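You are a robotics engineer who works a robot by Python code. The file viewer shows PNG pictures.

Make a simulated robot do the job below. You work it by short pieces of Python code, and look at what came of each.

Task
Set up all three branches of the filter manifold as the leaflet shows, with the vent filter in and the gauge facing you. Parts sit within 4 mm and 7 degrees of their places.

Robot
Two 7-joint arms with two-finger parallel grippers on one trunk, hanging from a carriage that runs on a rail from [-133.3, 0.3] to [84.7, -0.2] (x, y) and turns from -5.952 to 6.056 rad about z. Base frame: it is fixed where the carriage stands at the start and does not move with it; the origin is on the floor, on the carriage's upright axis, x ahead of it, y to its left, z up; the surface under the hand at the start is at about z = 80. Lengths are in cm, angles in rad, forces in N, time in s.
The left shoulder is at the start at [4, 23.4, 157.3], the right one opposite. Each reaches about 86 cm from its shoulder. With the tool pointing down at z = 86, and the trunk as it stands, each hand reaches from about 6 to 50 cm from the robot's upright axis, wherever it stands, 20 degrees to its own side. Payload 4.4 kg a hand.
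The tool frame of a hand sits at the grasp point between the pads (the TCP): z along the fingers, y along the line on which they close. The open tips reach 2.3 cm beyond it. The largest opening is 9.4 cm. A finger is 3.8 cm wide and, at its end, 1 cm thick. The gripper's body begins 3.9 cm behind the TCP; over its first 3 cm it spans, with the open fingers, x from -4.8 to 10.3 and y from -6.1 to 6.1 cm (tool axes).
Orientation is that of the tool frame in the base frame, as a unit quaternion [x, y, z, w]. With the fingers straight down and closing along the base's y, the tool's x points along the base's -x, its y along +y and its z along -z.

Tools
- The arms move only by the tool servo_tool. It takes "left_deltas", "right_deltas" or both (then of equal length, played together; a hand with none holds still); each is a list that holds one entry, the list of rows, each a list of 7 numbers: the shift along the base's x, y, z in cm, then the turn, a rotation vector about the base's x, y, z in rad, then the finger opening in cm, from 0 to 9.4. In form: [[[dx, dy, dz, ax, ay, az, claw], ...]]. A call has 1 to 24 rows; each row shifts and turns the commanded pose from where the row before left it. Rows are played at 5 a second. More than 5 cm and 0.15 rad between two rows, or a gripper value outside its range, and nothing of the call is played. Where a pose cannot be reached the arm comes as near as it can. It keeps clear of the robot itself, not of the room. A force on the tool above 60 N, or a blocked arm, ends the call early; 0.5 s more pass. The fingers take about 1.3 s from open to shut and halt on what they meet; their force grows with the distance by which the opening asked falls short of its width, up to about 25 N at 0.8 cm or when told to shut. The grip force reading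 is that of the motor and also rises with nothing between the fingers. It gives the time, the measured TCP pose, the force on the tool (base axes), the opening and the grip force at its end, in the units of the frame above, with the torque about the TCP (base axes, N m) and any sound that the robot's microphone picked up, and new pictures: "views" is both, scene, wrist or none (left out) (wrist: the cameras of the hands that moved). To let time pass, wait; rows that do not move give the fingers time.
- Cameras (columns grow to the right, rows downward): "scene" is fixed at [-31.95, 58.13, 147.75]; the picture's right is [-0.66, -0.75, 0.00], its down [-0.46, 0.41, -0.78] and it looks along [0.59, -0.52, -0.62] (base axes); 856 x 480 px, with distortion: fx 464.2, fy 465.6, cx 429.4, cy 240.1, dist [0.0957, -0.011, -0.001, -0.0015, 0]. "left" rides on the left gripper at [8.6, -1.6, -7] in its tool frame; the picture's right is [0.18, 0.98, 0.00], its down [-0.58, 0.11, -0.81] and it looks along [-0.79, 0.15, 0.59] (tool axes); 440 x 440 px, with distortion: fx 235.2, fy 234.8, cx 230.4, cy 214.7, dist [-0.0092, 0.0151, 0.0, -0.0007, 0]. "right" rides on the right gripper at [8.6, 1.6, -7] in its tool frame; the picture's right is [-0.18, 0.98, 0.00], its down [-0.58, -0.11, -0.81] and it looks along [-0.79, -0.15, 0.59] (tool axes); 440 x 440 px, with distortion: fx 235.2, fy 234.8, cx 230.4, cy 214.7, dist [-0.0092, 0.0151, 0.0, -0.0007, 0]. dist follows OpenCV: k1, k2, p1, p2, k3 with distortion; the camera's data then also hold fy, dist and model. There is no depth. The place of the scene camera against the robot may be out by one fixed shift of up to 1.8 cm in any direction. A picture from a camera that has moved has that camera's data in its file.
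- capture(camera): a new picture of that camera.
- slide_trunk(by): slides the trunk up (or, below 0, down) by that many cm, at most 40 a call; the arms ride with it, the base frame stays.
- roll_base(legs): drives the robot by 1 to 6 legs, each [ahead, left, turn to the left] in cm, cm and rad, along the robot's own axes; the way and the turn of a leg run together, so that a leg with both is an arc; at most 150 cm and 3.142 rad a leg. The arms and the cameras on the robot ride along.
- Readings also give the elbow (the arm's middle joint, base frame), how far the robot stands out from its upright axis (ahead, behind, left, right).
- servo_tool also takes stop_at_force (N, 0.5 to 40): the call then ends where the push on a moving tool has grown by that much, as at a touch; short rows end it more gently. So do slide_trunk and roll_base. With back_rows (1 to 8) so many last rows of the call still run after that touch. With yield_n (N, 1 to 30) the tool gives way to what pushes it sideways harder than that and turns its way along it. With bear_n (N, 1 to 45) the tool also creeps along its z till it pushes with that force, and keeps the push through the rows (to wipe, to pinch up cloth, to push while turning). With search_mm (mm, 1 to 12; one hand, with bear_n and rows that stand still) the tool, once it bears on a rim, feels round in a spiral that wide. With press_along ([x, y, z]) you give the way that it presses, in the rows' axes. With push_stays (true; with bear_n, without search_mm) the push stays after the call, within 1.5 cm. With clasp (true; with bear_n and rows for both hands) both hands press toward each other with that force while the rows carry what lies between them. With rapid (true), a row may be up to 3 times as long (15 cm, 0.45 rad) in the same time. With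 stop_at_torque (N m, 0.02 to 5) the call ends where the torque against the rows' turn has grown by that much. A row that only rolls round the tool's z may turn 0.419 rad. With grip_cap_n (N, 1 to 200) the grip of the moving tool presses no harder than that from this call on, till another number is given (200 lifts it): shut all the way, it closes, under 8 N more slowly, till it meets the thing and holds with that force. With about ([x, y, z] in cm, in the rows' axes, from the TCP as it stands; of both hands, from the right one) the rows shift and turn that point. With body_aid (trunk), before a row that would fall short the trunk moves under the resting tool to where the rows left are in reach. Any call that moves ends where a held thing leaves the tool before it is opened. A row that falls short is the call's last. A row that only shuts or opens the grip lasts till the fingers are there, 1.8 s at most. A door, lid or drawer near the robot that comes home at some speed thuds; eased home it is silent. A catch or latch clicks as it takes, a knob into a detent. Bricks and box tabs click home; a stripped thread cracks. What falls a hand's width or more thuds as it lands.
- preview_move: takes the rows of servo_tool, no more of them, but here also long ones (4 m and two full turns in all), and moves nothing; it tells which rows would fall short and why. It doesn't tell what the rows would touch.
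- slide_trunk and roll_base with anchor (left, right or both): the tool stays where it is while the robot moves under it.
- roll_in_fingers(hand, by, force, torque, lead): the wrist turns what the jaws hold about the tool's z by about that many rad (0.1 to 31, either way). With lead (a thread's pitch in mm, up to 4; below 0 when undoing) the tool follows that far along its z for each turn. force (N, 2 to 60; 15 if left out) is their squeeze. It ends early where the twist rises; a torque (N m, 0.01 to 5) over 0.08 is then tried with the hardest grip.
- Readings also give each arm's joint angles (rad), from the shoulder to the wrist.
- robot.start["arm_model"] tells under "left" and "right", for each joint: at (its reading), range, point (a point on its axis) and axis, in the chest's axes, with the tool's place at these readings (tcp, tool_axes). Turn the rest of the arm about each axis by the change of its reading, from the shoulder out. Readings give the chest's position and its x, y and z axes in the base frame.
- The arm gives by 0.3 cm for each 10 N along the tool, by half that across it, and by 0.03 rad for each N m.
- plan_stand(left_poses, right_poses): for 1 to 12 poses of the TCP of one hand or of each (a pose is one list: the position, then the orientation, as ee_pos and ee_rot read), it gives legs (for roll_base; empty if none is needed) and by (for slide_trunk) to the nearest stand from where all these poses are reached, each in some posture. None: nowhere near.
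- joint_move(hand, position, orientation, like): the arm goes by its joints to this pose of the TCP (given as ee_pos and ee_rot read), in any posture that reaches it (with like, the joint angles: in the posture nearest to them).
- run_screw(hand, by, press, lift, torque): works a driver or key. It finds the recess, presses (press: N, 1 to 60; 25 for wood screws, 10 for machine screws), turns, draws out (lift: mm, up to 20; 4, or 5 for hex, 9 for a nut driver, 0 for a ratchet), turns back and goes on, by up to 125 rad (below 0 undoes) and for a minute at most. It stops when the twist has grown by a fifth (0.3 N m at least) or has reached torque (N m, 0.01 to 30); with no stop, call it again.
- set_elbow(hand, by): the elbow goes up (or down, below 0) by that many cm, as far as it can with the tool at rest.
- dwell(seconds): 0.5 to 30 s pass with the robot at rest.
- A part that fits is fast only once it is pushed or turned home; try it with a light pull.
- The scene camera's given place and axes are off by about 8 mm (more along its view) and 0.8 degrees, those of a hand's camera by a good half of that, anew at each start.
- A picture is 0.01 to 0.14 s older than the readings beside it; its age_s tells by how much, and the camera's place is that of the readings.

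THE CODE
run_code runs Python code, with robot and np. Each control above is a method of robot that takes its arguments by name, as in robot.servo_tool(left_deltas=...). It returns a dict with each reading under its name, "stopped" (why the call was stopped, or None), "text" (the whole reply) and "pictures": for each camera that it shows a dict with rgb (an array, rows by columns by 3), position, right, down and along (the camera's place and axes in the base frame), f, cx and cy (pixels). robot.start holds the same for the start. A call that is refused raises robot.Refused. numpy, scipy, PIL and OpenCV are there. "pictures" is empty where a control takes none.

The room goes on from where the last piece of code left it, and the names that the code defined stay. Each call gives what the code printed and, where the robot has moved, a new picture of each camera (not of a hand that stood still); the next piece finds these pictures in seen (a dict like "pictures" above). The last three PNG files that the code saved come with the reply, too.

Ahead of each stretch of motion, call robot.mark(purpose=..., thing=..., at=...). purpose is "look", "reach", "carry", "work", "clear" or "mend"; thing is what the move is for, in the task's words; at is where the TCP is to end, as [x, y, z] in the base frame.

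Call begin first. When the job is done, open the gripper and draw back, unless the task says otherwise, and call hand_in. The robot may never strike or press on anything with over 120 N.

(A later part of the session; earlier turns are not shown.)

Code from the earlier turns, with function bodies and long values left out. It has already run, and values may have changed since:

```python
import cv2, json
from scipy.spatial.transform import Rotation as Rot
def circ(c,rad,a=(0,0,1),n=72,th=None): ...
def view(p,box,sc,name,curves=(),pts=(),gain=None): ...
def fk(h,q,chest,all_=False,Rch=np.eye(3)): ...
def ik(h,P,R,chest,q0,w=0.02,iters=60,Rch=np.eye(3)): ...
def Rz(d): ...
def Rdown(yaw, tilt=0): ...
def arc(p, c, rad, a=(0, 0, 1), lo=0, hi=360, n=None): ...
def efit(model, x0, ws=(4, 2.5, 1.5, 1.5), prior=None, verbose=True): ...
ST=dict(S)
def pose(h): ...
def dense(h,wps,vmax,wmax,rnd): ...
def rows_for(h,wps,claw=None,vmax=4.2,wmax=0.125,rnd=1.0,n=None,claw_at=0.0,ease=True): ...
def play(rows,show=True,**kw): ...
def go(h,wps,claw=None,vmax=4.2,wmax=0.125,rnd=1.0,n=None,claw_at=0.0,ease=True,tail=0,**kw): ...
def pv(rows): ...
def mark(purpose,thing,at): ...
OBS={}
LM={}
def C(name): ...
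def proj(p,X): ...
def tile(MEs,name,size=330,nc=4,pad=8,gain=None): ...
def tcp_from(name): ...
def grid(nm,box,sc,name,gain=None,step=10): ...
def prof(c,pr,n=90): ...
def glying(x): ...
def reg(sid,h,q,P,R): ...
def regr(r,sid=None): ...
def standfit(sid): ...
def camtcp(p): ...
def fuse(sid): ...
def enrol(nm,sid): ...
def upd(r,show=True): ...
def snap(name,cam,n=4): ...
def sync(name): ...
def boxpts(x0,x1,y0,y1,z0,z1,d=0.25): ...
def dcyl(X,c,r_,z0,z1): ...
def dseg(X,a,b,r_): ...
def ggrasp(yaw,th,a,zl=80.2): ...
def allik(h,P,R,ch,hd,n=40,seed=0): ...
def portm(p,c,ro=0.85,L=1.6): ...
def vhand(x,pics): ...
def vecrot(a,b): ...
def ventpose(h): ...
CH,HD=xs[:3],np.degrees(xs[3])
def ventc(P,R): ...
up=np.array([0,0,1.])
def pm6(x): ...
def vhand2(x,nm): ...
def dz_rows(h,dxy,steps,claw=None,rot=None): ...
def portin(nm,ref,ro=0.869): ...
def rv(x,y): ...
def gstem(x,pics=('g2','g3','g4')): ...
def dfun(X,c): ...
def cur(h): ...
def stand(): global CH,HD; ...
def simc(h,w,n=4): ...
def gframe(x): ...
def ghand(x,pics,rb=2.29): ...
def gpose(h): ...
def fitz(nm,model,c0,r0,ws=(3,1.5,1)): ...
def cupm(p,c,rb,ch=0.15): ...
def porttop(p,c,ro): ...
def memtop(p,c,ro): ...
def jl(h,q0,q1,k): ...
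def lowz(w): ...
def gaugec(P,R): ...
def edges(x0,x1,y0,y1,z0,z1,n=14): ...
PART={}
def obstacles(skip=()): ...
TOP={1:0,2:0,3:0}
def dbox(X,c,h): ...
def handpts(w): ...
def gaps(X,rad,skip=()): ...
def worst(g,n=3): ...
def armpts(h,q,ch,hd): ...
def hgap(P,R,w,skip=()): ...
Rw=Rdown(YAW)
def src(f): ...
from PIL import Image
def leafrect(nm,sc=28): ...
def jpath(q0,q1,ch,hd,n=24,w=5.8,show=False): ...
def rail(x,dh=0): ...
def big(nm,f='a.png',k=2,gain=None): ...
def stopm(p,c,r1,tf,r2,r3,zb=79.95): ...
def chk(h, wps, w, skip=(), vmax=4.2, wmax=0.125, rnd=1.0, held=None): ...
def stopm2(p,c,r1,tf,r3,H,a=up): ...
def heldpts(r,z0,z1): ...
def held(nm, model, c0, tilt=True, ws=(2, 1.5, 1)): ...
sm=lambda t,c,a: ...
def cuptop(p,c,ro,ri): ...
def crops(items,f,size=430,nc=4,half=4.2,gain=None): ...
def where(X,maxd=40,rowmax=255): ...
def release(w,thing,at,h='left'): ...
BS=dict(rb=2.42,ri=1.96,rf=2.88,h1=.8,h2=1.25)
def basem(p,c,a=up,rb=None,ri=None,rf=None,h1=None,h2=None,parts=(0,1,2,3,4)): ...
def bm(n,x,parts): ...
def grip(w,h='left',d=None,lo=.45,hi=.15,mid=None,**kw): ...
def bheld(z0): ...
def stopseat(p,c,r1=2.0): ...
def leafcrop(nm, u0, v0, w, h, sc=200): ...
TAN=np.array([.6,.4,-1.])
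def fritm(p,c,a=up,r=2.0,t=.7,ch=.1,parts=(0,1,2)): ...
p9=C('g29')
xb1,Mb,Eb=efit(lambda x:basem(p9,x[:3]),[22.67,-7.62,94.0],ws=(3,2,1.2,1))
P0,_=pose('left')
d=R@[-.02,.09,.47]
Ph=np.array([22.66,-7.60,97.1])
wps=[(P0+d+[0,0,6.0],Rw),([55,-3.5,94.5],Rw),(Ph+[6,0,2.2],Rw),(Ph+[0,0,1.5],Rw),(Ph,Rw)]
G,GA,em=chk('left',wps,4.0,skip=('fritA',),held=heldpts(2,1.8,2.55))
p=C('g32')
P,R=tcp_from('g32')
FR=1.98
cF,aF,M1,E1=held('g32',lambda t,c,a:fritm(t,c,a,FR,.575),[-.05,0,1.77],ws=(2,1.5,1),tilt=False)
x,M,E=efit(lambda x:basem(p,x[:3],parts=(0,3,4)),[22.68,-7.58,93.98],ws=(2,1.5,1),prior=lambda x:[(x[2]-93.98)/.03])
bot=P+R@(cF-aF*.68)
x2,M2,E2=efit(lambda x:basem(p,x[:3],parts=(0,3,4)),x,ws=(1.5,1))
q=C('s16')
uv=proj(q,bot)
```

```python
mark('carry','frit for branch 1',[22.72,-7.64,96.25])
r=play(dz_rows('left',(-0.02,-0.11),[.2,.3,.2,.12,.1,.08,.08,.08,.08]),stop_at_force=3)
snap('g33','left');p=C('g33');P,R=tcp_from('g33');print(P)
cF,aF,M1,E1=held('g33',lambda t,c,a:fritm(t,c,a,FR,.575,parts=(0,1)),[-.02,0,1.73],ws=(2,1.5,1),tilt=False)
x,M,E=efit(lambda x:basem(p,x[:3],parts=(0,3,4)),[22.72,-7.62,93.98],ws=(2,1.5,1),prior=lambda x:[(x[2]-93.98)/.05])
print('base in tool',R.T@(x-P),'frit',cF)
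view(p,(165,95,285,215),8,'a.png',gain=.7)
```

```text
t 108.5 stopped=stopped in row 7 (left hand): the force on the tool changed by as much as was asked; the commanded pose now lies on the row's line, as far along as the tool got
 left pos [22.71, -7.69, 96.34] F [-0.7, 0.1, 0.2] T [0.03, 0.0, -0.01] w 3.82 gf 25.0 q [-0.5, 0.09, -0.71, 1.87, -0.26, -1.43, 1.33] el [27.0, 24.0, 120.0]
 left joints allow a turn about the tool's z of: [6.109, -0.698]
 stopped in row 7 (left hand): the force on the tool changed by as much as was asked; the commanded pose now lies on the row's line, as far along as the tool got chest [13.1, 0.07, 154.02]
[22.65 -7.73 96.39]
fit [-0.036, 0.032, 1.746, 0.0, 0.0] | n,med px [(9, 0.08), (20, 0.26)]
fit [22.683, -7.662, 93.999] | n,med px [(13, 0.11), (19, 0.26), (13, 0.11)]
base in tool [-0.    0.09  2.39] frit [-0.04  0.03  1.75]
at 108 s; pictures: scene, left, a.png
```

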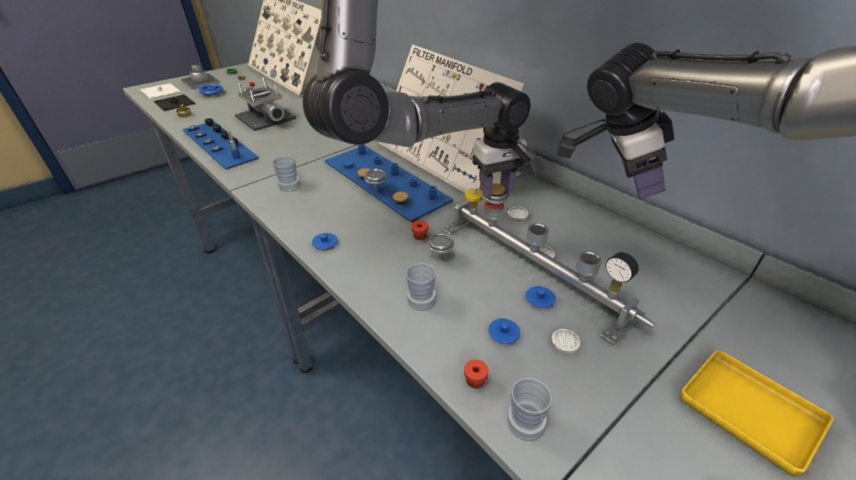

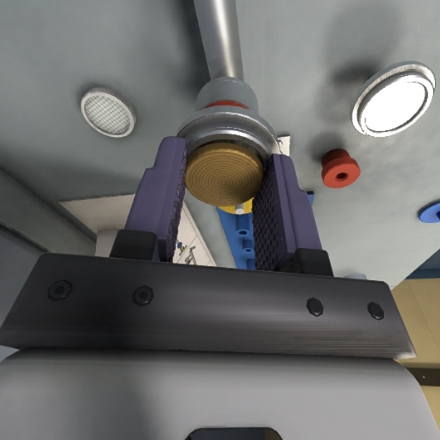

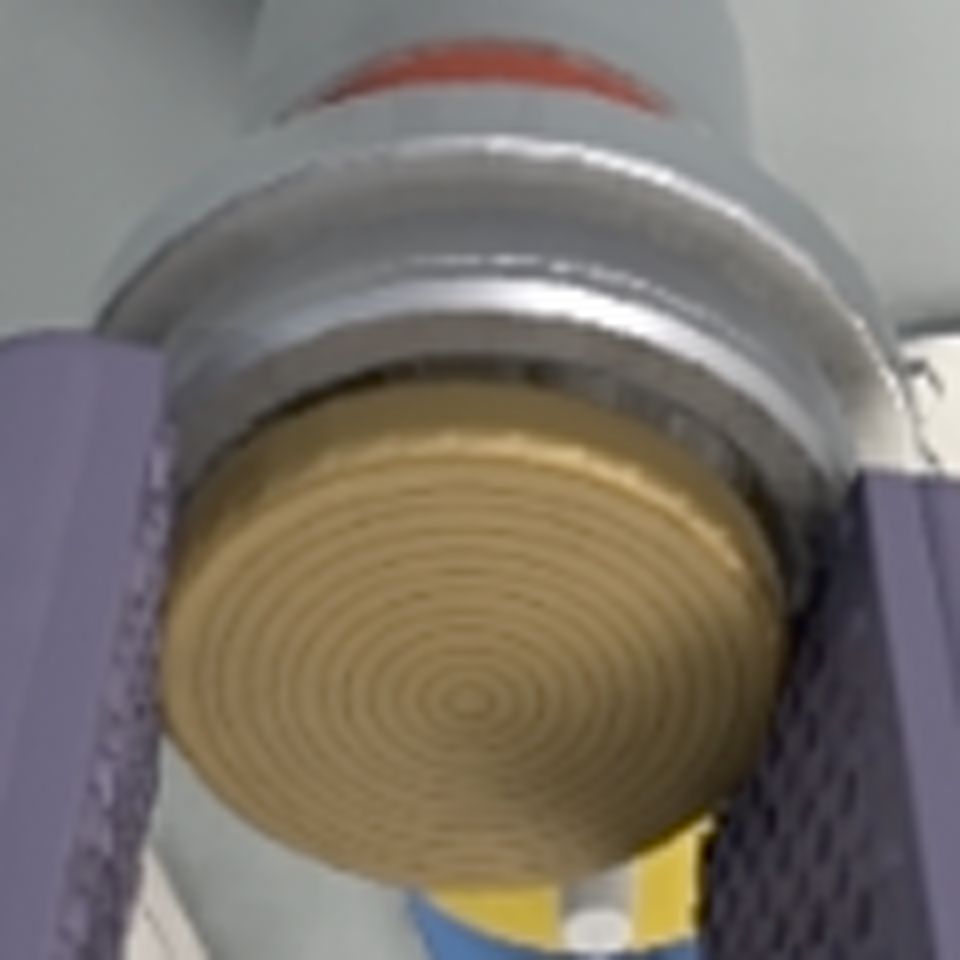

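```python
d=R@[.02,.06,0.02]
mark('clear','frit for branch 1',P+d)
r=play({'left':[[float(d[0]),float(d[1]),float(d[2]),0,0,0,0.0],[0,0,0,0,0,0,0.0],[0,0,0,0,0,0,5.2]]})
snap('g34','left');p=C('g34');P,R=tcp_from('g34');print(P)
x,M,E=efit(lambda x:basem(p,x[:3],parts=(0,3,4)),[22.7,-7.64,93.98],ws=(2,1.5,1),prior=lambda x:[(x[2]-93.98)/.05])
def ax2(x): a=np.array([x[0],x[1],1.]);return a/np.linalg.norm(a)
xf,M2,E2=efit(lambda x:fritm(p,x[:3],ax2(x[3:]),FR,.575,parts=(0,1,3,4)),np.r_[x[:2],94.35,0,0],ws=(4,2.5,1.5,1),prior=lambda x:[x[3]/.05,x[4]/.05])
print('frit rel. base',xf[:3]-x,np.degrees(xf[3:]))
Image.fromarray(np.hstack([view(p,(165,95,285,215),7,None,gain=.7),view(p,(165,95,285,215),7,None,[np.vstack([m[1][0] for m in M2+M])],gain=.7)])).save('a.png')
```

```text
t 109.5 stopped=None
 left pos [22.8, -7.57, 96.24] F [-0.1, 0.1, -0.8] T [-0.02, 0.0, 0.0] w 5.23 gf 0.1 q [-0.5, 0.09, -0.71, 1.87, -0.26, -1.43, 1.33] el [27.0, 24.0, 120.0]
 left_mean force: [-0.14, -0.12, 1.14]
 right_mean force: [0.0, -0.18, -0.03]
 left joints allow a turn about the tool's z of: [6.109, -0.698] chest [13.1, 0.07, 154.02]
[22.7  -7.66 96.22]
fit [22.731, -7.596, 93.98] | n,med px [(20, 0.08), (21, 0.21), (13, 0.17)]
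fit [22.798, -7.615, 94.217, -0.009, 0.002] | n,med px [(12, 0.18), (22, 0.31), (8, 0.05), (8, 0.27)]
frit rel. base [ 0.07 -0.02  0.24] [-0.51  0.12]
at 110 s; pictures: scene, left, a.png
```

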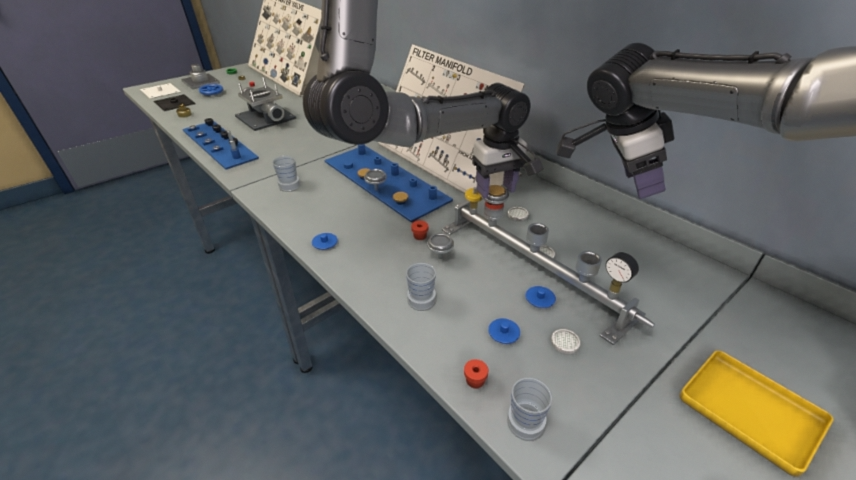

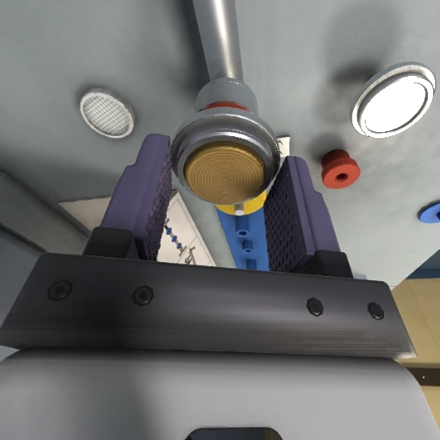

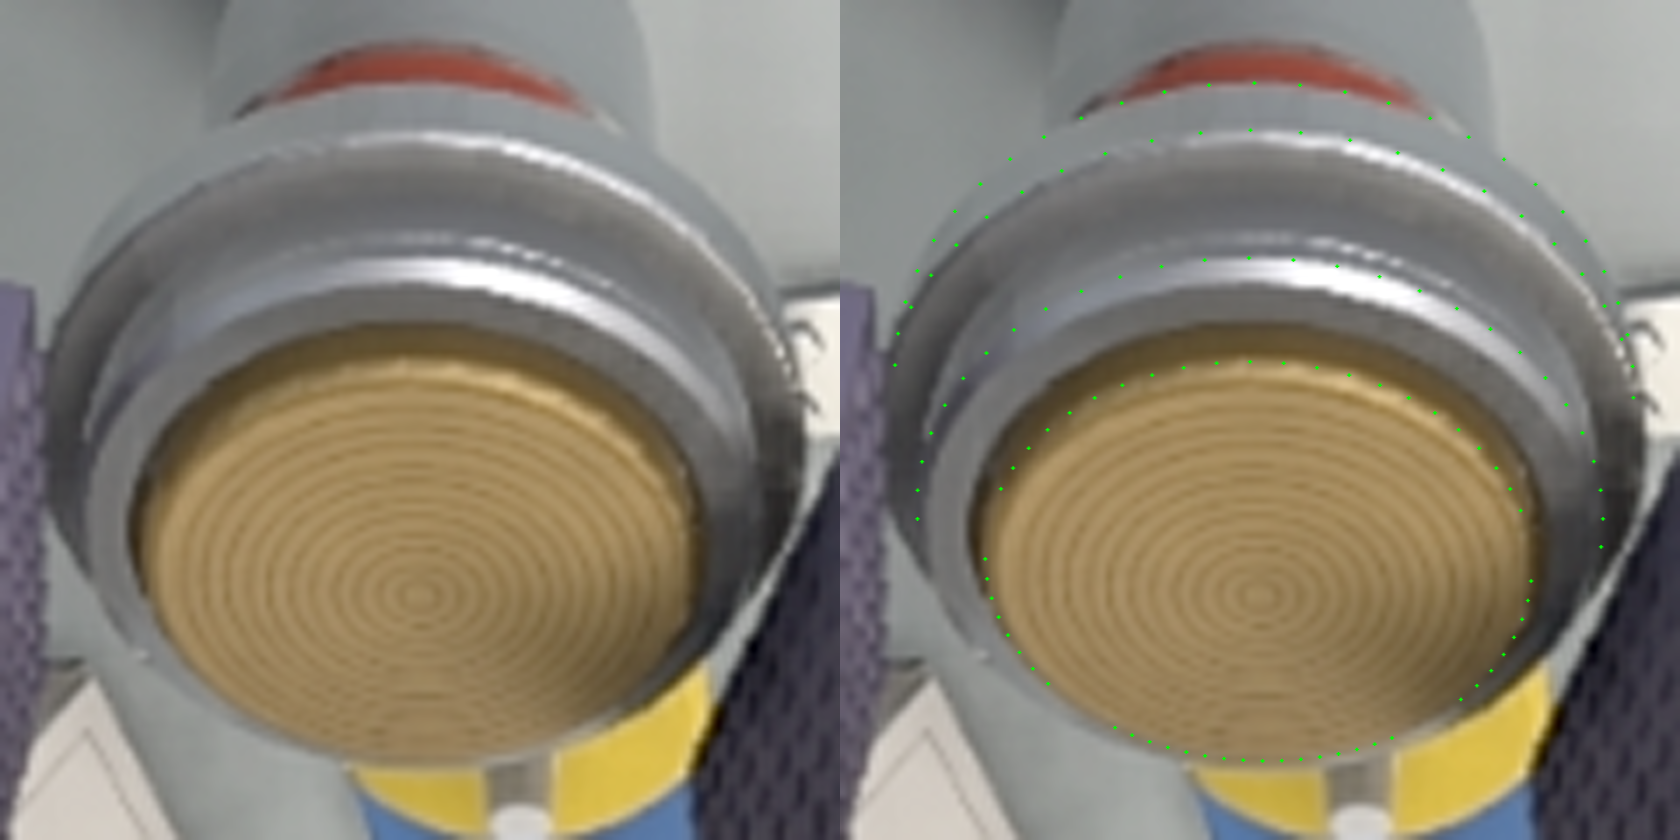

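```python
TOP[1]=94.3
it=[]
for k in('mem1','mem2','mem3'):
    w=sorted(where(PART[k]),key=lambda t:t[1]);print(k,w);it+=[(n[0],PART[k]-up*.4) for n in w[:3]]+[('s16',PART[k]-up*.4)]
crops(it[:12],'a.png',size=430,half=3.6)
m=PART['mem2']
for yaw in(-50,-60,-70,-80,-90,-100,-110,-120):
    R_=Rdown(yaw);o=[]
    for sh in(0,.5,.9,1.2):
        Pq=np.r_[m[:2],82.65]-R_[:,0]*sh;g={}
        for dz in(0,1,2,3,5,8):
            for k,v in hgap(Pq+[0,0,dz],R_,6.4,skip=('mem2',)).items(): g[k]=min(g.get(k,99),v)
        o.append(worst(g,2))
    print(yaw,' || '.join(o))
```

```text
mem1 [('g19', 26, 46), ('g24', 27, 48), ('g25', 27, 48), ('g26', 27, 47), ('g27', 27, 48), ('g28', 27, 48), ('g29', 27, 47), ('g18', 28, 49), ('g34', 28, 50), ('g32', 29, 51), ('g33', 29, 50), ('g23', 30, 52), ('r1', 38, 42)]
mem2 [('v6', 30, 16), ('v7', 30, 13), ('v8', 30, 13), ('v9', 30, 10)]
mem3 [('g12', 27, 27), ('g11', 28, 31), ('g10', 31, 39), ('g14', 31, 76), ('g9', 33, 81), ('g13', 35, 36)]
-50 tube -0.4 cup2 -0.3 || tube -0.0 cup2 0.2 || tube 0.3 cup2 0.6 || tube 0.5 cup2 0.9
-60 tube 0.0 cup2 0.1 || tube 0.5 cup2 0.6 || cup2 0.7 tube 0.8 || cup2 0.5 tube 1.1
-70 cup2 0.3 tube 0.6 || cup2 0.4 tube 1.1 || cup2 0.2 tube 1.4 || cup2 -0.0 tube 1.7
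-80 cup2 0.4 tube 1.3 || cup2 0.3 tube 1.8 || cup2 -0.1 tube 2.2 || cup2 -0.1 tube 2.4
-90 cup2 0.3 neck2 1.4 || cup2 0.2 neck2 1.9 || cup2 -0.1 neck2 2.3 || cup2 -0.2 neck2 2.5
-100 cup2 0.1 neck2 1.2 || cup2 0.3 neck2 1.7 || cup2 -0.1 neck2 2.1 || cup2 -0.1 neck2 2.4
-110 cup2 -0.3 tube 0.6 || cup2 0.2 tube 1.1 || cup2 0.1 tube 1.5 || cup2 -0.1 tube 1.7
-120 cup2 -0.8 tube 0.0 || cup2 -0.3 tube 0.5 || cup2 0.1 tube 0.8 || cup2 0.3 tube 1.1
at 110 s; pictures: a.png
```

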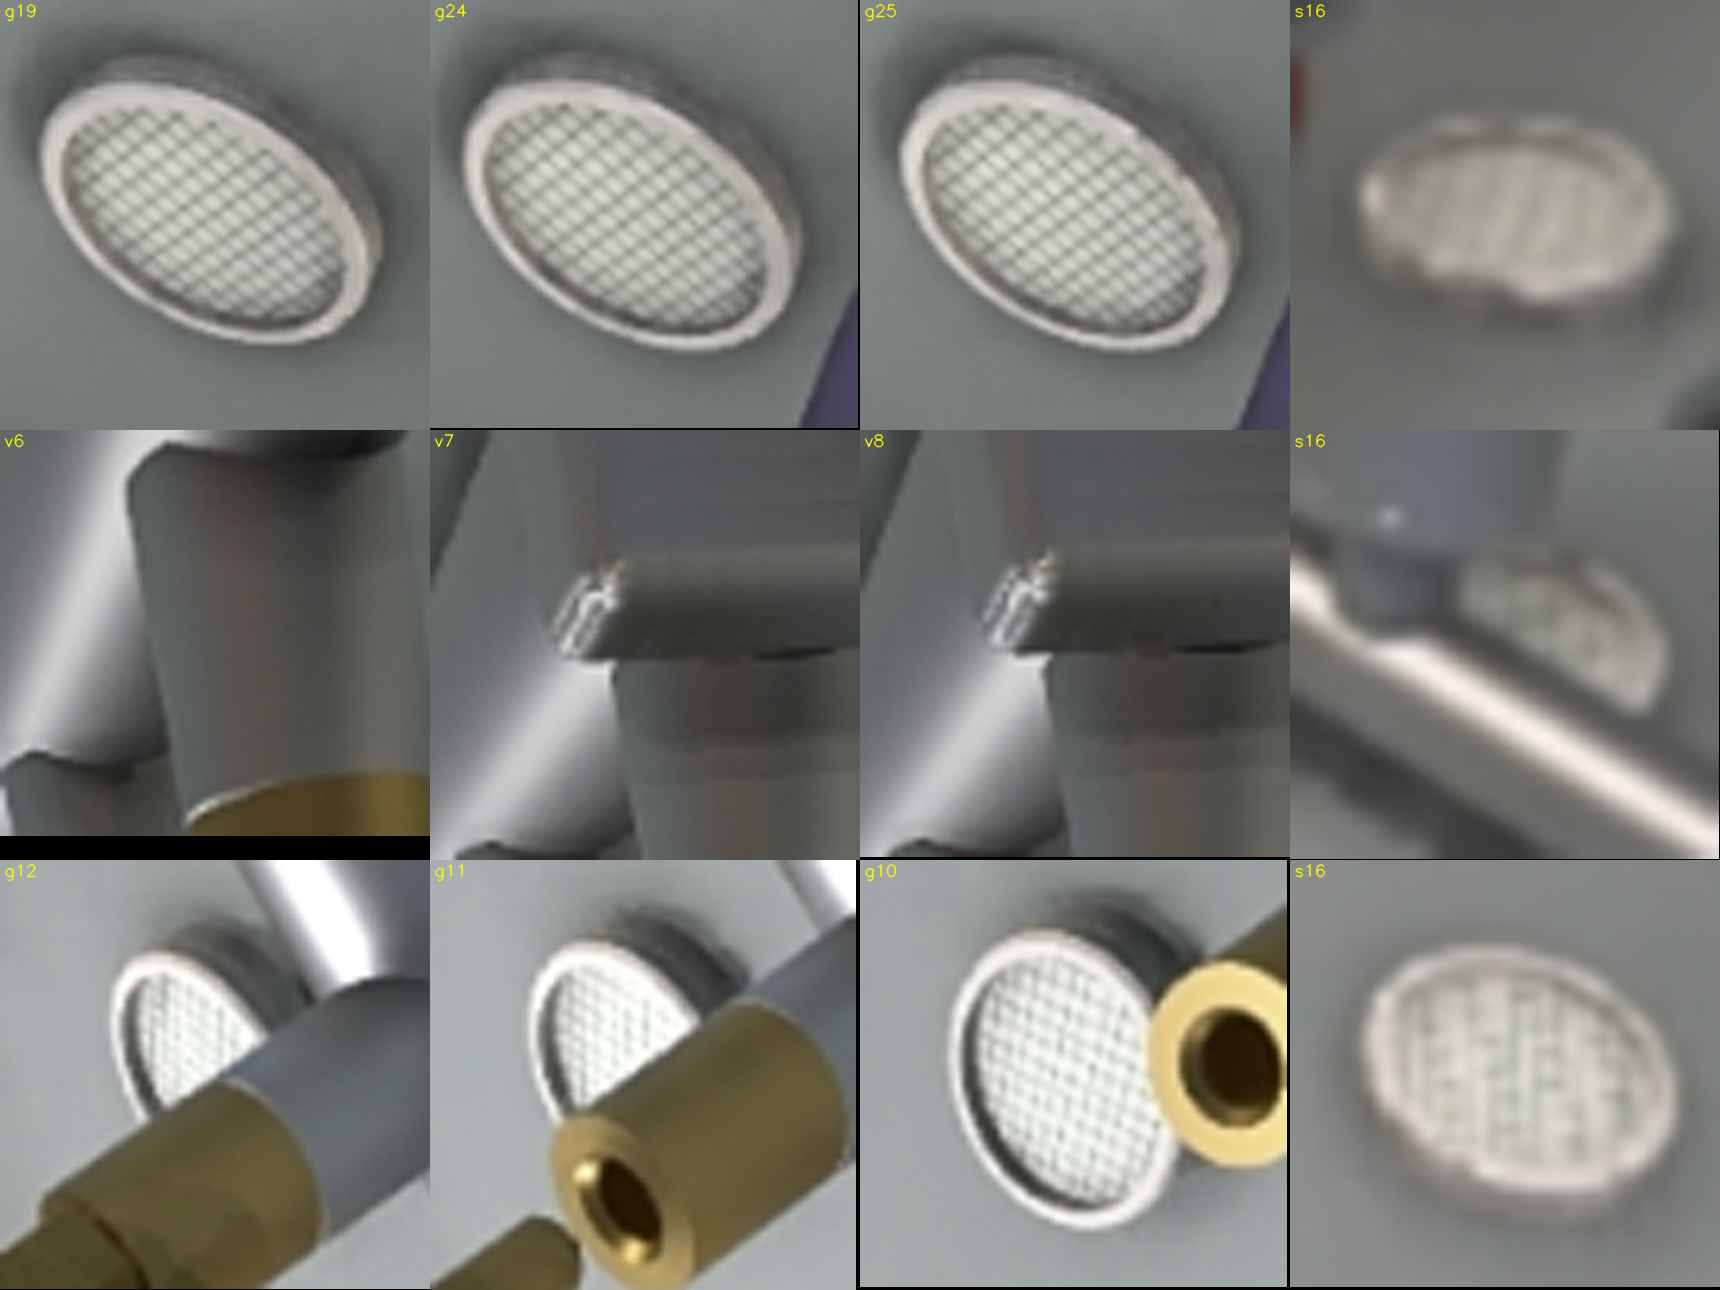

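```python
res=[]
Hh=handpts(6.2)
for yaw in range(-100,-39,5):
  for tl in(0,4,7,10):
    R_=Rdown(yaw,tl)
    for sh in(-.5,0,.5,.9):
        low=(1.9+sh)*np.sin(np.radians(tl));dep=min(.55,.72-low)
        Pq=np.r_[m[:2],80.85-dep]-R_@[sh,0,2.3];g={}
        for dz in(0,1,2.5,4.5):
            X=Pq+[0,0,dz]+Hh@R_.T
            for k,v in dict(cup2=dcyl(X,LM['cup2'],2.1,87.3,90.5).min(),cup3=dcyl(X,LM['cup3'],2.1,87.3,90.5).min(),neck=dcyl(X,LM['cup2'],1.0,84,87.5).min(),tube=dseg(X,np.array([33.,-7.65,84]),np.array([-16.,-7.5,84]),1.2).min(),b1=dcyl(X,LM['cup1'],2.9,87,94.3).min()).items(): g[k]=min(g.get(k,99),v)
        res.append((min(g.values()),yaw,tl,sh,dep,worst(g,2)))
for tl in(0,4,7,10):
    for r_ in sorted([t for t in res if t[2]==tl],reverse=True)[:5]: print('%.2f yaw %d tilt %d sh %.1f depth %.2f %s'%r_)
print(Rdown(-60,7))
```

```text
0.63 yaw -60 tilt 0 sh 0.9 depth 0.55 cup2 0.6 tube 0.9
0.58 yaw -55 tilt 0 sh 0.9 depth 0.55 tube 0.6 cup2 0.8
0.57 yaw -65 tilt 0 sh 0.5 depth 0.55 cup2 0.6 tube 0.8
0.51 yaw -60 tilt 0 sh 0.5 depth 0.55 tube 0.5 cup2 0.6
0.40 yaw -80 tilt 0 sh 0.0 depth 0.55 cup2 0.4 tube 1.3
0.72 yaw -55 tilt 4 sh 0.9 depth 0.52 tube 0.7 cup2 0.9
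0.66 yaw -60 tilt 4 sh 0.5 depth 0.55 tube 0.7 cup2 0.7
0.56 yaw -70 tilt 4 sh 0.0 depth 0.55 cup2 0.6 tube 0.8
0.51 yaw -60 tilt 4 sh 0.9 depth 0.52 cup2 0.5 tube 1.0
0.51 yaw -65 tilt 4 sh 0.0 depth 0.55 tube 0.5 cup2 0.6
0.81 yaw -55 tilt 7 sh 0.9 depth 0.38 tube 0.8 cup2 0.9
0.70 yaw -60 tilt 7 sh 0.5 depth 0.43 cup2 0.7 tube 0.8
0.65 yaw -75 tilt 7 sh -0.5 depth 0.55 cup2 0.7 tube 0.7
0.60 yaw -65 tilt 7 sh 0.0 depth 0.49 tube 0.6 cup2 0.7
0.59 yaw -80 tilt 7 sh -0.5 depth 0.55 cup2 0.6 tube 1.0
0.87 yaw -55 tilt 10 sh 0.9 depth 0.23 tube 0.9 cup2 0.9
0.72 yaw -60 tilt 10 sh 0.5 depth 0.30 cup2 0.7 tube 0.8
0.65 yaw -75 tilt 10 sh -0.5 depth 0.48 cup2 0.6 tube 0.7
0.61 yaw -50 tilt 10 sh 0.9 depth 0.23 tube 0.6 cup2 1.2
0.61 yaw -65 tilt 10 sh 0.0 depth 0.39 tube 0.6 cup2 0.7
[[-0.5   0.87 -0.06]
 [ 0.86  0.5   0.11]
 [ 0.12  0.   -0.99]]
at 110 s; pictures: none, as the robot has not moved
```

```python
def rhandpts():
    stand();P,R,pts,_=fk('right',np.array(ST['right_joint angles']),CH,True,Rz(HD));X=handpts(5.3)*[1,-1,1];return P+X@R.T,pts
def selfgap(wps,vmax=4.2,wmax=.125,rnd=1.0):
    XR,pr=rhandpts();B,idx=dense('left',wps,vmax,wmax,rnd);q=np.array(ST['left_joint angles']);o=[]
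    from scipy.spatial import cKDTree
    T=cKDTree(XR);Hh=handpts(6)
    for b in np.vstack([B[::10],B[-1:]]):
        R=Rot.from_quat(b[3:]).as_matrix();q,e,er,el=ik('left',b[:3],R,CH,q,Rch=Rz(HD));X,rad=armpts('left',q,CH,HD)
        o.append([(T.query(X)[0]-rad).min(),T.query(b[:3]+Hh@R.T)[0].min(),np.linalg.norm(X[-1]-pr[5])-11.6])
    return np.round(np.min(o,0),1)
Rm=Rdown(-57);cur('left');P0,_=pose('left');Pm=np.r_[m[:2],82.62]-Rm[:,0]*.9;Ph=Pm+[0,0,5.8]
wps=[(P0+[0,0,2.5],Rw),(P0+[-4,-3,3],Rdown(-28)),(np.r_[Ph[:2]+[1,0],96.5],Rdown(-50)),(np.r_[Ph[:2],92.5],Rm),(Ph,Rm)]
G,GA,em=chk('left',wps,6.2,skip=('branch1',));print(chk('left',wps,6.2)[0]['branch1']);print(selfgap(wps),selfgap(wps+[(Pm,Rm)]));pv({'left':rows_for('left',wps+[(Pm,Rm)])})
```

```text
hand: tube 1.8 cup2 1.8 neck2 2.9 venttop 3.5 | arm: cup2 8.9 cup1 11.5 | q [-0.24 -0.07 -1.    1.32 -0.26 -1.25  1.03] marg 0.33 err 0.00 rows 7
hand: branch1 0.1 tube 1.8 cup2 1.8 neck2 2.9 | arm: branch1 8.0 cup2 8.9 | q [-0.24 -0.07 -1.    1.32 -0.26 -1.25  1.03] marg 0.33 err 0.00 rows 7
0.05756081266445934
[4.  3.6 7.3] [4.  3.6 7.3]
preview: every row is in reach
at 110 s; pictures: scene
```

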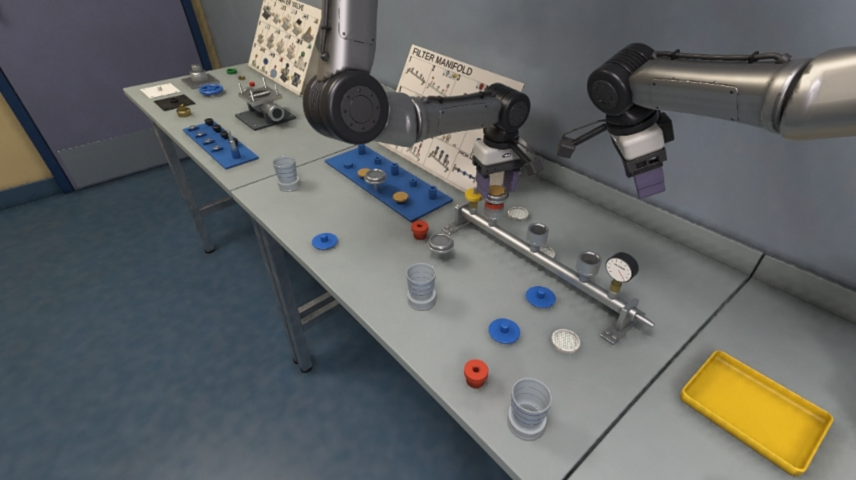

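```python
wps[0]=(P0+[0,0,3.0],Rw)
mark('reach','membrane for branch 1',Ph);r=go('left',wps,claw=6.2,vmax=3.2,wmax=.11)
snap('g35','left');big('g35');print(cur('left'))
```

```text
t 112.2 stopped=None
 left pos [12.03, -13.54, 88.53] F [0.4, -0.5, -0.2] T [0.0, 0.0, -0.01] w 6.22 gf 0.1 q [-0.26, -0.08, -0.99, 1.32, -0.27, -1.25, 1.03] el [26.0, 13.0, 118.0]
 left joints allow a turn about the tool's z of: [5.236, -0.524] chest [13.09, 0.08, 154.01]
(array([ 11.97, -13.49,  88.51]), array([[-0.55,  0.84,  0.  ],
       [ 0.84,  0.55, -0.  ],
       [-0.  ,  0.  , -1.  ]]))
at 112 s; pictures: scene, left, a.png
```

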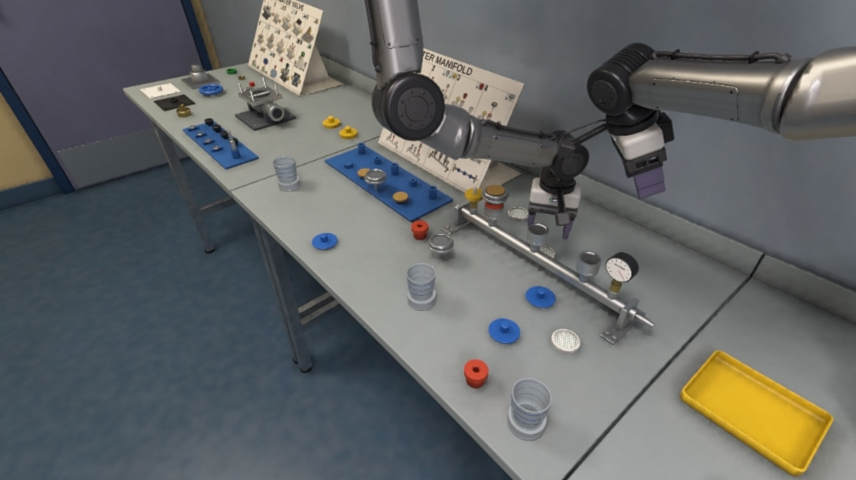

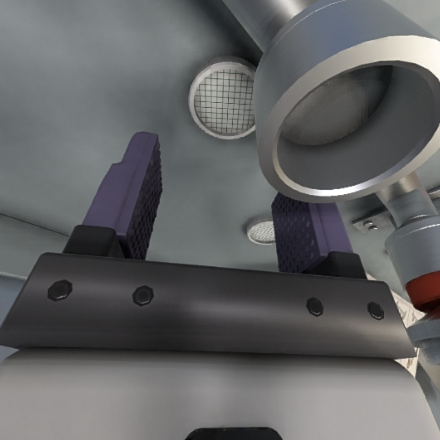

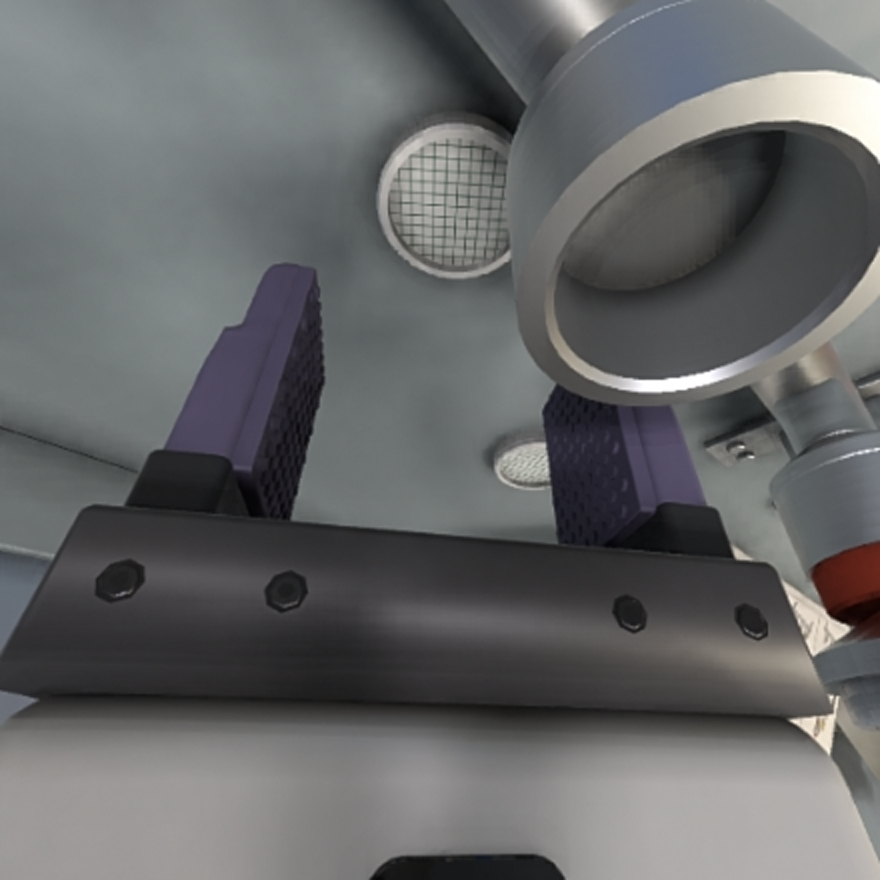

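```python
p=C('g35');P,R=tcp_from('g35');print(P)
MS=dict(ro=2.45,ri=2.1,H=.85)
def memm(p,c,a=up,ro=None,ri=None,H=None,parts=(0,1,2,3),rng=None):
    ro=ro or MS['ro'];ri=ri or MS['ri'];H=H or MS['H'];c=np.array(c)
    m=[(p,arc(p,c,ro,a,100,260,n=30),dict(pol=-1)),(p,arc(p,c,ro,a,-70,70,n=24),dict(pol=-1)),(p,arc(p,c,ri,a,110,250,n=24),dict(pol=1)),(p,arc(p,c-a*H,ro,a,-55,55,n=18),dict(minmag=3))]
    return [m[i] for i in parts]
mk=p['mask'].copy();cv2.fillPoly(mk.view(np.uint8),[np.array([(253,40),(440,0),(440,220),(253,220)])],1);p2=dict(p);p2['mask']=mk
x,M,E=efit(lambda x:memm(p2,np.r_[x[:2],80.87],up,*x[2:]),[11.57,-12.74,2.45,2.1,.8],ws=(3,2,1.2,1))
xm=x;print('tool',R.T@(np.r_[x[:2],80.87]-P))
xc,M2,E2=efit(lambda x:[(p,arc(p,x[:3],x[3],up,0,360,n=72),dict(minmag=6))]+cupm(p,x[:3],1.63)[:1],np.r_[LM['cup2'],2.08],ws=(8,4,2,1.2),prior=lambda x:[(x[2]-90.5)/.05]);print(LM['cup2'])
tile([(M,E),(M2,E2)],'a.png',size=700,gain=.8)
Pm=np.r_[xm[:2],82.62]-Rm[:,0]*.9
for dz in(3,2,1,0): print(dz,worst(hgap(Pm+[0,0,dz],Rm,6.2,skip=('mem2',)),3))
```

```text
[ 11.98 -13.47  88.49]
fit [11.572, -12.797, 2.451, 2.19, 0.779] | n,med px [(23, 0.09), (17, 0.1), (20, 0.1), (12, 0.09)]
tool [0.81 0.02 7.62]
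fit [10.577, -7.632, 90.618, 2.033] | n,med px [(34, 0.07), (19, 0.13)]
[10.7  -7.57 90.5 ]
3 cup2 0.9 tube 0.9 neck2 3.0
2 tube 0.8 cup2 0.9 neck2 2.5
1 tube 0.7 cup2 0.9 neck2 2.1
0 tube 0.8 cup2 0.8 neck2 2.0
at 112 s; pictures: a.png
```

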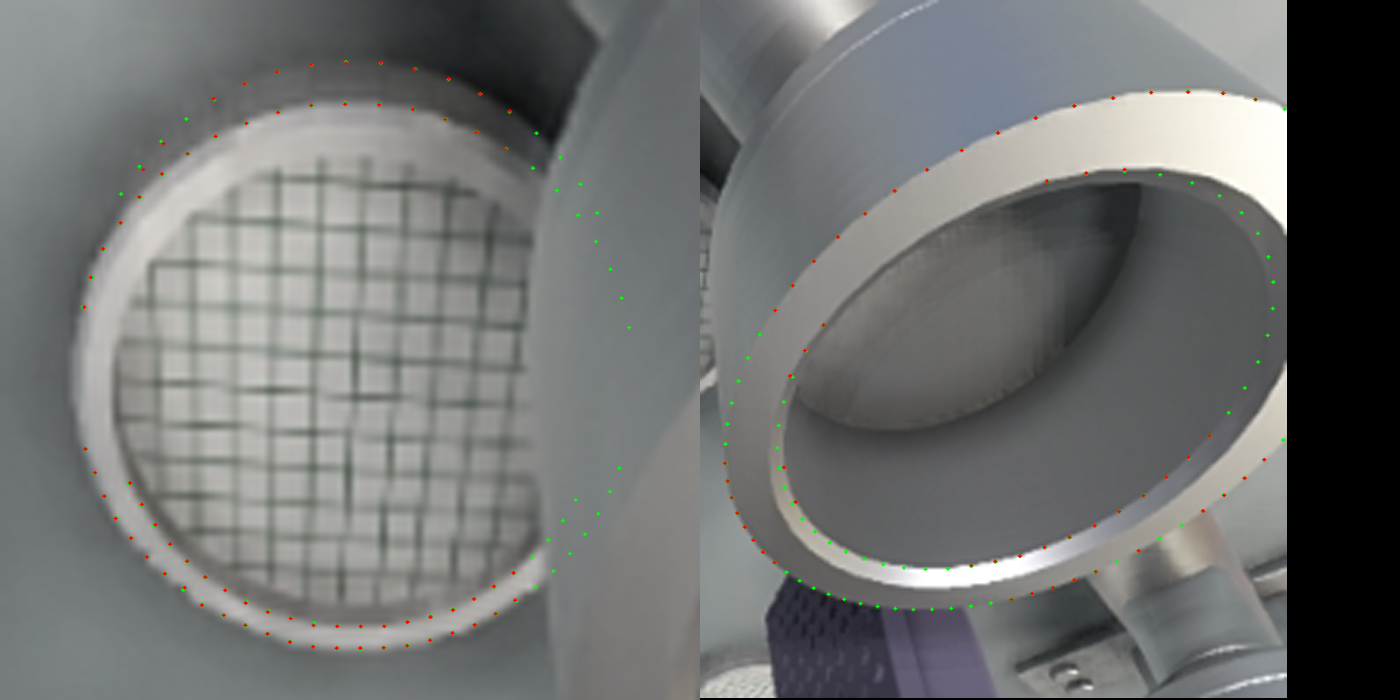

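```python
MS.update(ro=2.45,ri=2.19,H=.78);PART['mem2']=np.r_[xm[:2],80.87]
sync('g35');P0,_=pose('left');wps=[(np.r_[Pm[:2],P0[2]-1],Rm),(Pm,Rm)]
mark('reach','membrane for branch 1',Pm);r=go('left',wps,vmax=.9,stop_at_force=4)
snap('g36','left');big('g36');p=C('g36');P,R=tcp_from('g36');print(P)
x,M,E=efit(lambda x:memm(p,x[:3]),PART['mem2'],ws=(4,2,1.2,1));print('tool',R.T@(x-P));tile([(M,E)],'b.png',size=600,gain=.7)
```

```text
t 115.2 stopped=None
 left pos [12.07, -13.48, 82.53] F [-0.1, -0.2, 0.7] T [0.0, -0.01, 0.0] w 6.22 gf 0.1 q [-0.18, -0.15, -0.97, 1.02, -0.28, -1.04, 1.06] el [25.0, 9.0, 117.0]
 left joints allow a turn about the tool's z of: [4.189, -0.175] chest [13.1, 0.07, 154.01]
[ 11.95 -13.55  82.58]
fit [11.482, -12.763, 80.889] | n,med px [(30, 0.1), (23, 0.15), (23, 0.26), (13, 0.17)]
tool [0.92 0.03 1.69]
at 115 s; pictures: scene, left, a.png, b.png
```

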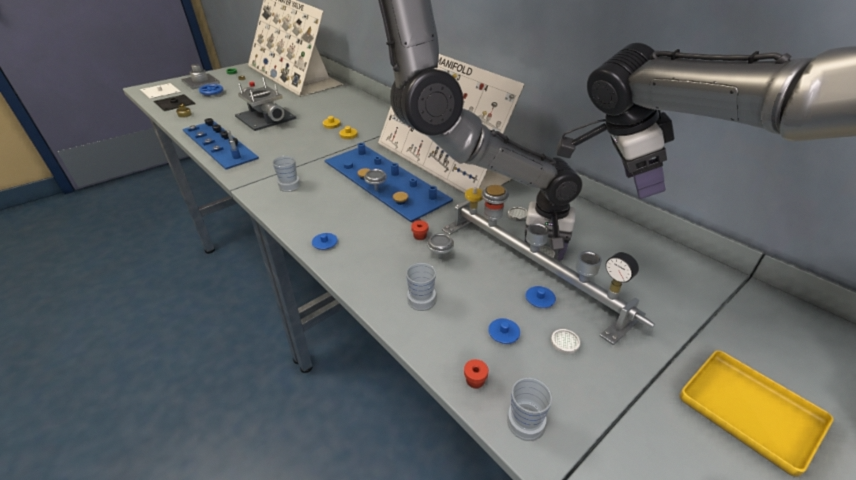

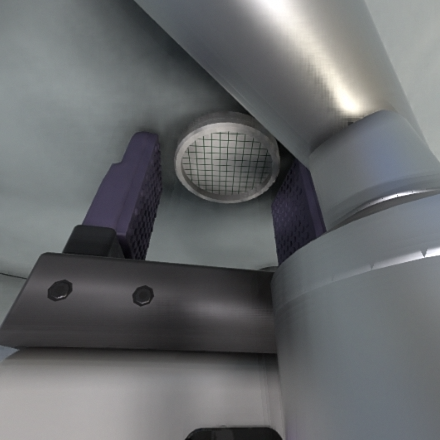

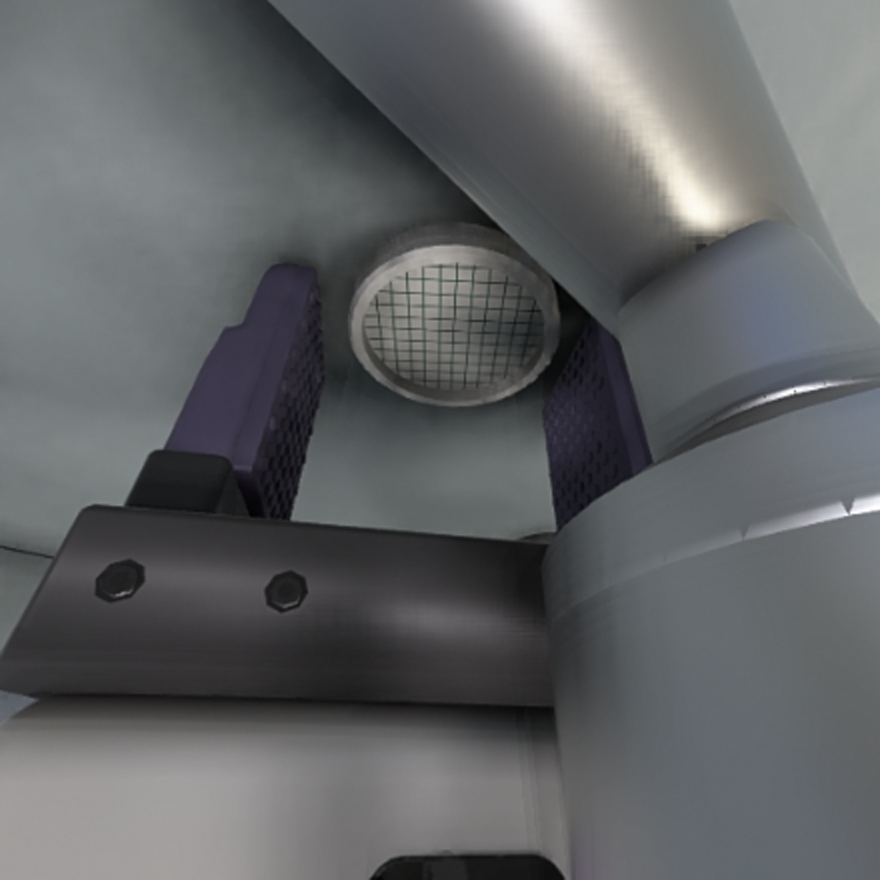

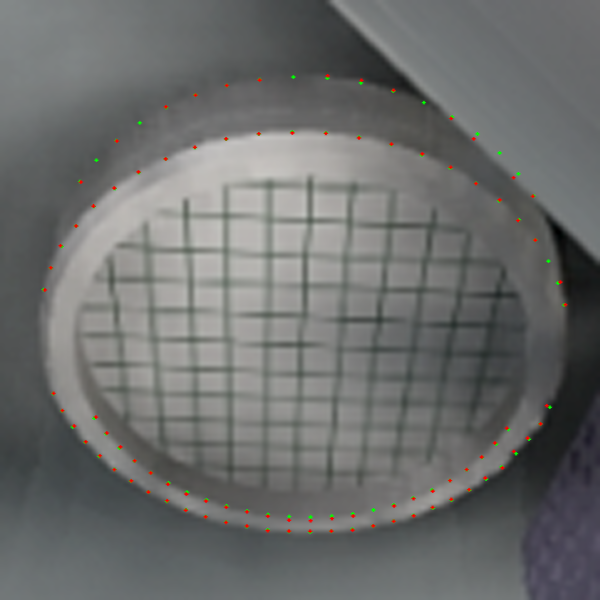

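```python
sync('g36');P0,_=pose('left');Ph=np.r_[22.70,-7.60,97.3]-Rm[:,0]*.92
wps=[(P0+[0.1,-0.1,7.0],Rm),(P0+[3,-.6,13],Rm),(Ph+[-3.5,-3,1.4],Rm),(Ph+[0,0,1.0],Rm),(Ph,Rm)]
G,GA,em=chk('left',wps,4.9,skip=('mem2',),held=heldpts(2.45,1.7,2.5)+[.92,0,0],vmax=2.4);print(selfgap(wps))
if pv({'left':rows_for('left',wps,vmax=2.4)}) and min(G.values())>.4:
    mark('reach','membrane for branch 1',P0)
    if grip(4.9,grip_cap_n=12):
        snap('g37','left');PART.pop('mem2')
        cM,aM,M1,E1=held('g37',lambda t,c,a:memm(t,c,a),[.92,0,1.69],ws=(3,2,1.2,1))
        if abs(aM[0])<.04 and cM[2]<1.9:
            mark('carry','membrane for branch 1',Ph);cur('left');r=go('left',wps,vmax=2.4)
            snap('g38','left');big('g38');print(cur('left'))
```

```text
hand: branch1 0.5 cup2 0.8 tube 1.0 neck2 1.9 | arm: cup2 3.4 branch1 4.4 | q [-0.36  0.21 -0.88  1.9  -0.14 -1.51  0.87] marg 0.25 err 0.00 rows 11
[4.5 5.1 9.3]
preview: every row is in reach
t 116.5 stopped=None
 left pos [12.08, -13.5, 82.52] F [1.3, -0.8, -0.4] T [-0.01, 0.01, -0.03] w 4.9 gf 12.3 q [-0.18, -0.15, -0.97, 1.01, -0.28, -1.04, 1.06] el [25.0, 9.0, 117.0]
 left_mean force: [-0.06, -0.08, -0.13]
 right_mean force: [0.04, 0.18, -0.13]
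 left joints allow a turn about the tool's z of: [4.189, -0.175] chest [13.1, 0.07, 154.01]
grip ok True
fit [0.927, 0.001, 1.694, 0.004, -0.001] | n,med px [(23, 0.11), (18, 0.07), (19, 0.2), (17, 0.38)]
t 119.6 stopped=None
 left pos [23.31, -8.51, 97.2] F [0.7, 0.4, -0.3] T [0.02, -0.01, 0.0] w 4.89 gf 12.2 q [-0.34, 0.23, -0.9, 1.9, -0.12, -1.51, 0.89] el [34.0, 22.0, 119.0]
 left joints allow a turn about the tool's z of: [5.411, -1.396] chest [13.09, 0.08, 154.01]
(array([23.36, -8.45, 97.25]), array([[-0.55,  0.84, -0.01],
       [ 0.84,  0.55,  0.  ],
       [ 0.  , -0.  , -1.  ]]))
at 120 s; pictures: scene, left, a.png
```

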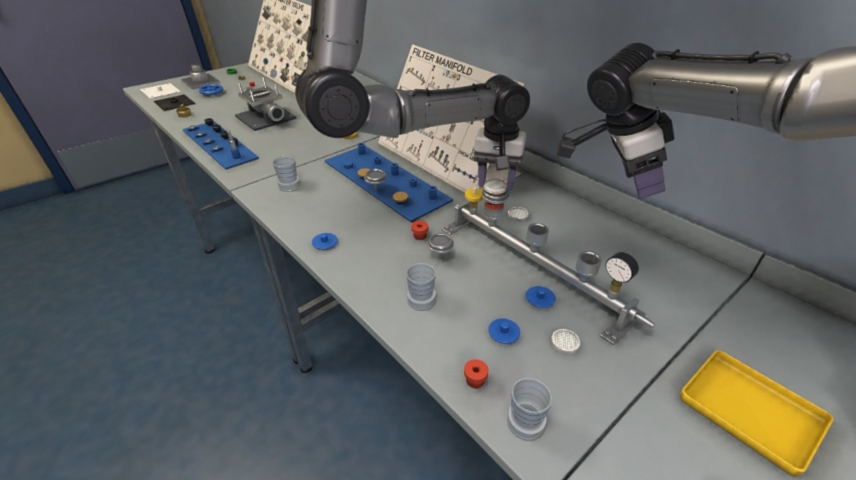

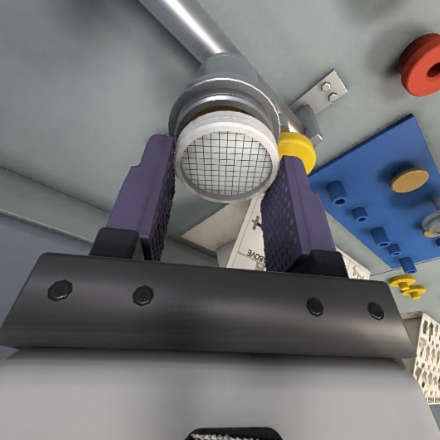

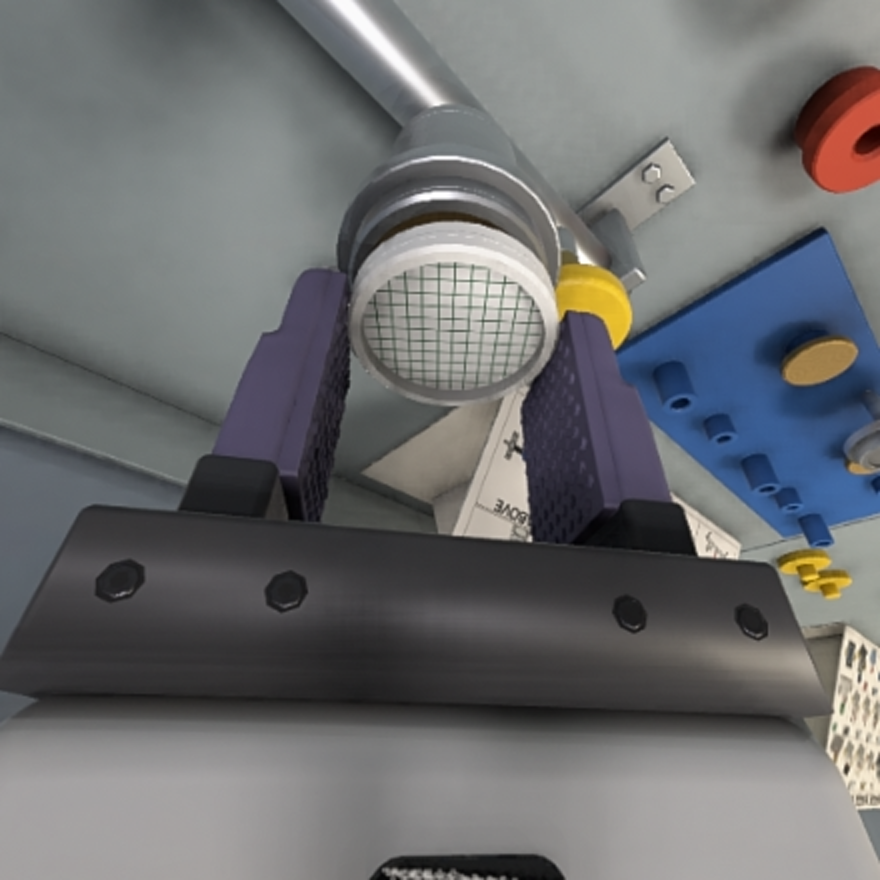

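```python
p=C('g38');P,R=tcp_from('g38');print(P);MS.update(ro=2.46,ri=2.2)
cM,aM,M1,E1=held('g38',lambda t,c,a:memm(t,c,a,parts=(0,2,3)),[.9,0,1.72],ws=(2,1.5,1))
def basenear(p,c): return [(p,arc(p,c-up*.13,BS['rb'],up,-60,60,n=24),dict(pol=-1)),(p,arc(p,c-up*BS['h1'],BS['rf'],up,-70,70,n=26),dict(pol=-1)),(p,arc(p,c-up*BS['h2'],BS['rf'],up,-70,70,n=26),dict(minmag=4))]
x,M,E=efit(lambda x:basenear(p,x[:3]),[22.7,-7.6,93.98],ws=(2,1.5,1),prior=lambda x:[(x[2]-93.98)/.03])
bot=P+R@(cM-aM*.8);print('ring bottom',bot,'d',x[:2]-bot[:2]);dM=x[:2]-bot[:2]
x2,M2,E2=efit(lambda x:basenear(p,x[:3]),x,ws=(1.5,1));print('free z: d',x2[:2]-bot[:2])
tile([(M1,E1),(M,E)],'a.png',size=600,pad=14,gain=.8)
```

```text
[23.37 -8.44 97.24]
fit [0.895, 0.002, 1.747, 0.013, -0.005] | n,med px [(16, 0.14), (23, 0.22), (18, 0.1)]
fit [22.656, -7.672, 93.993] | n,med px [(22, 0.07), (20, 0.21), (13, 0.22)]
ring bottom [22.88 -7.69 94.69] d [-0.22  0.02]
fit [22.64, -7.655, 94.05] | n,med px [(22, 0.11), (20, 0.17), (12, 0.23)]
free z: d [-0.24  0.04]
at 120 s; pictures: a.png
```

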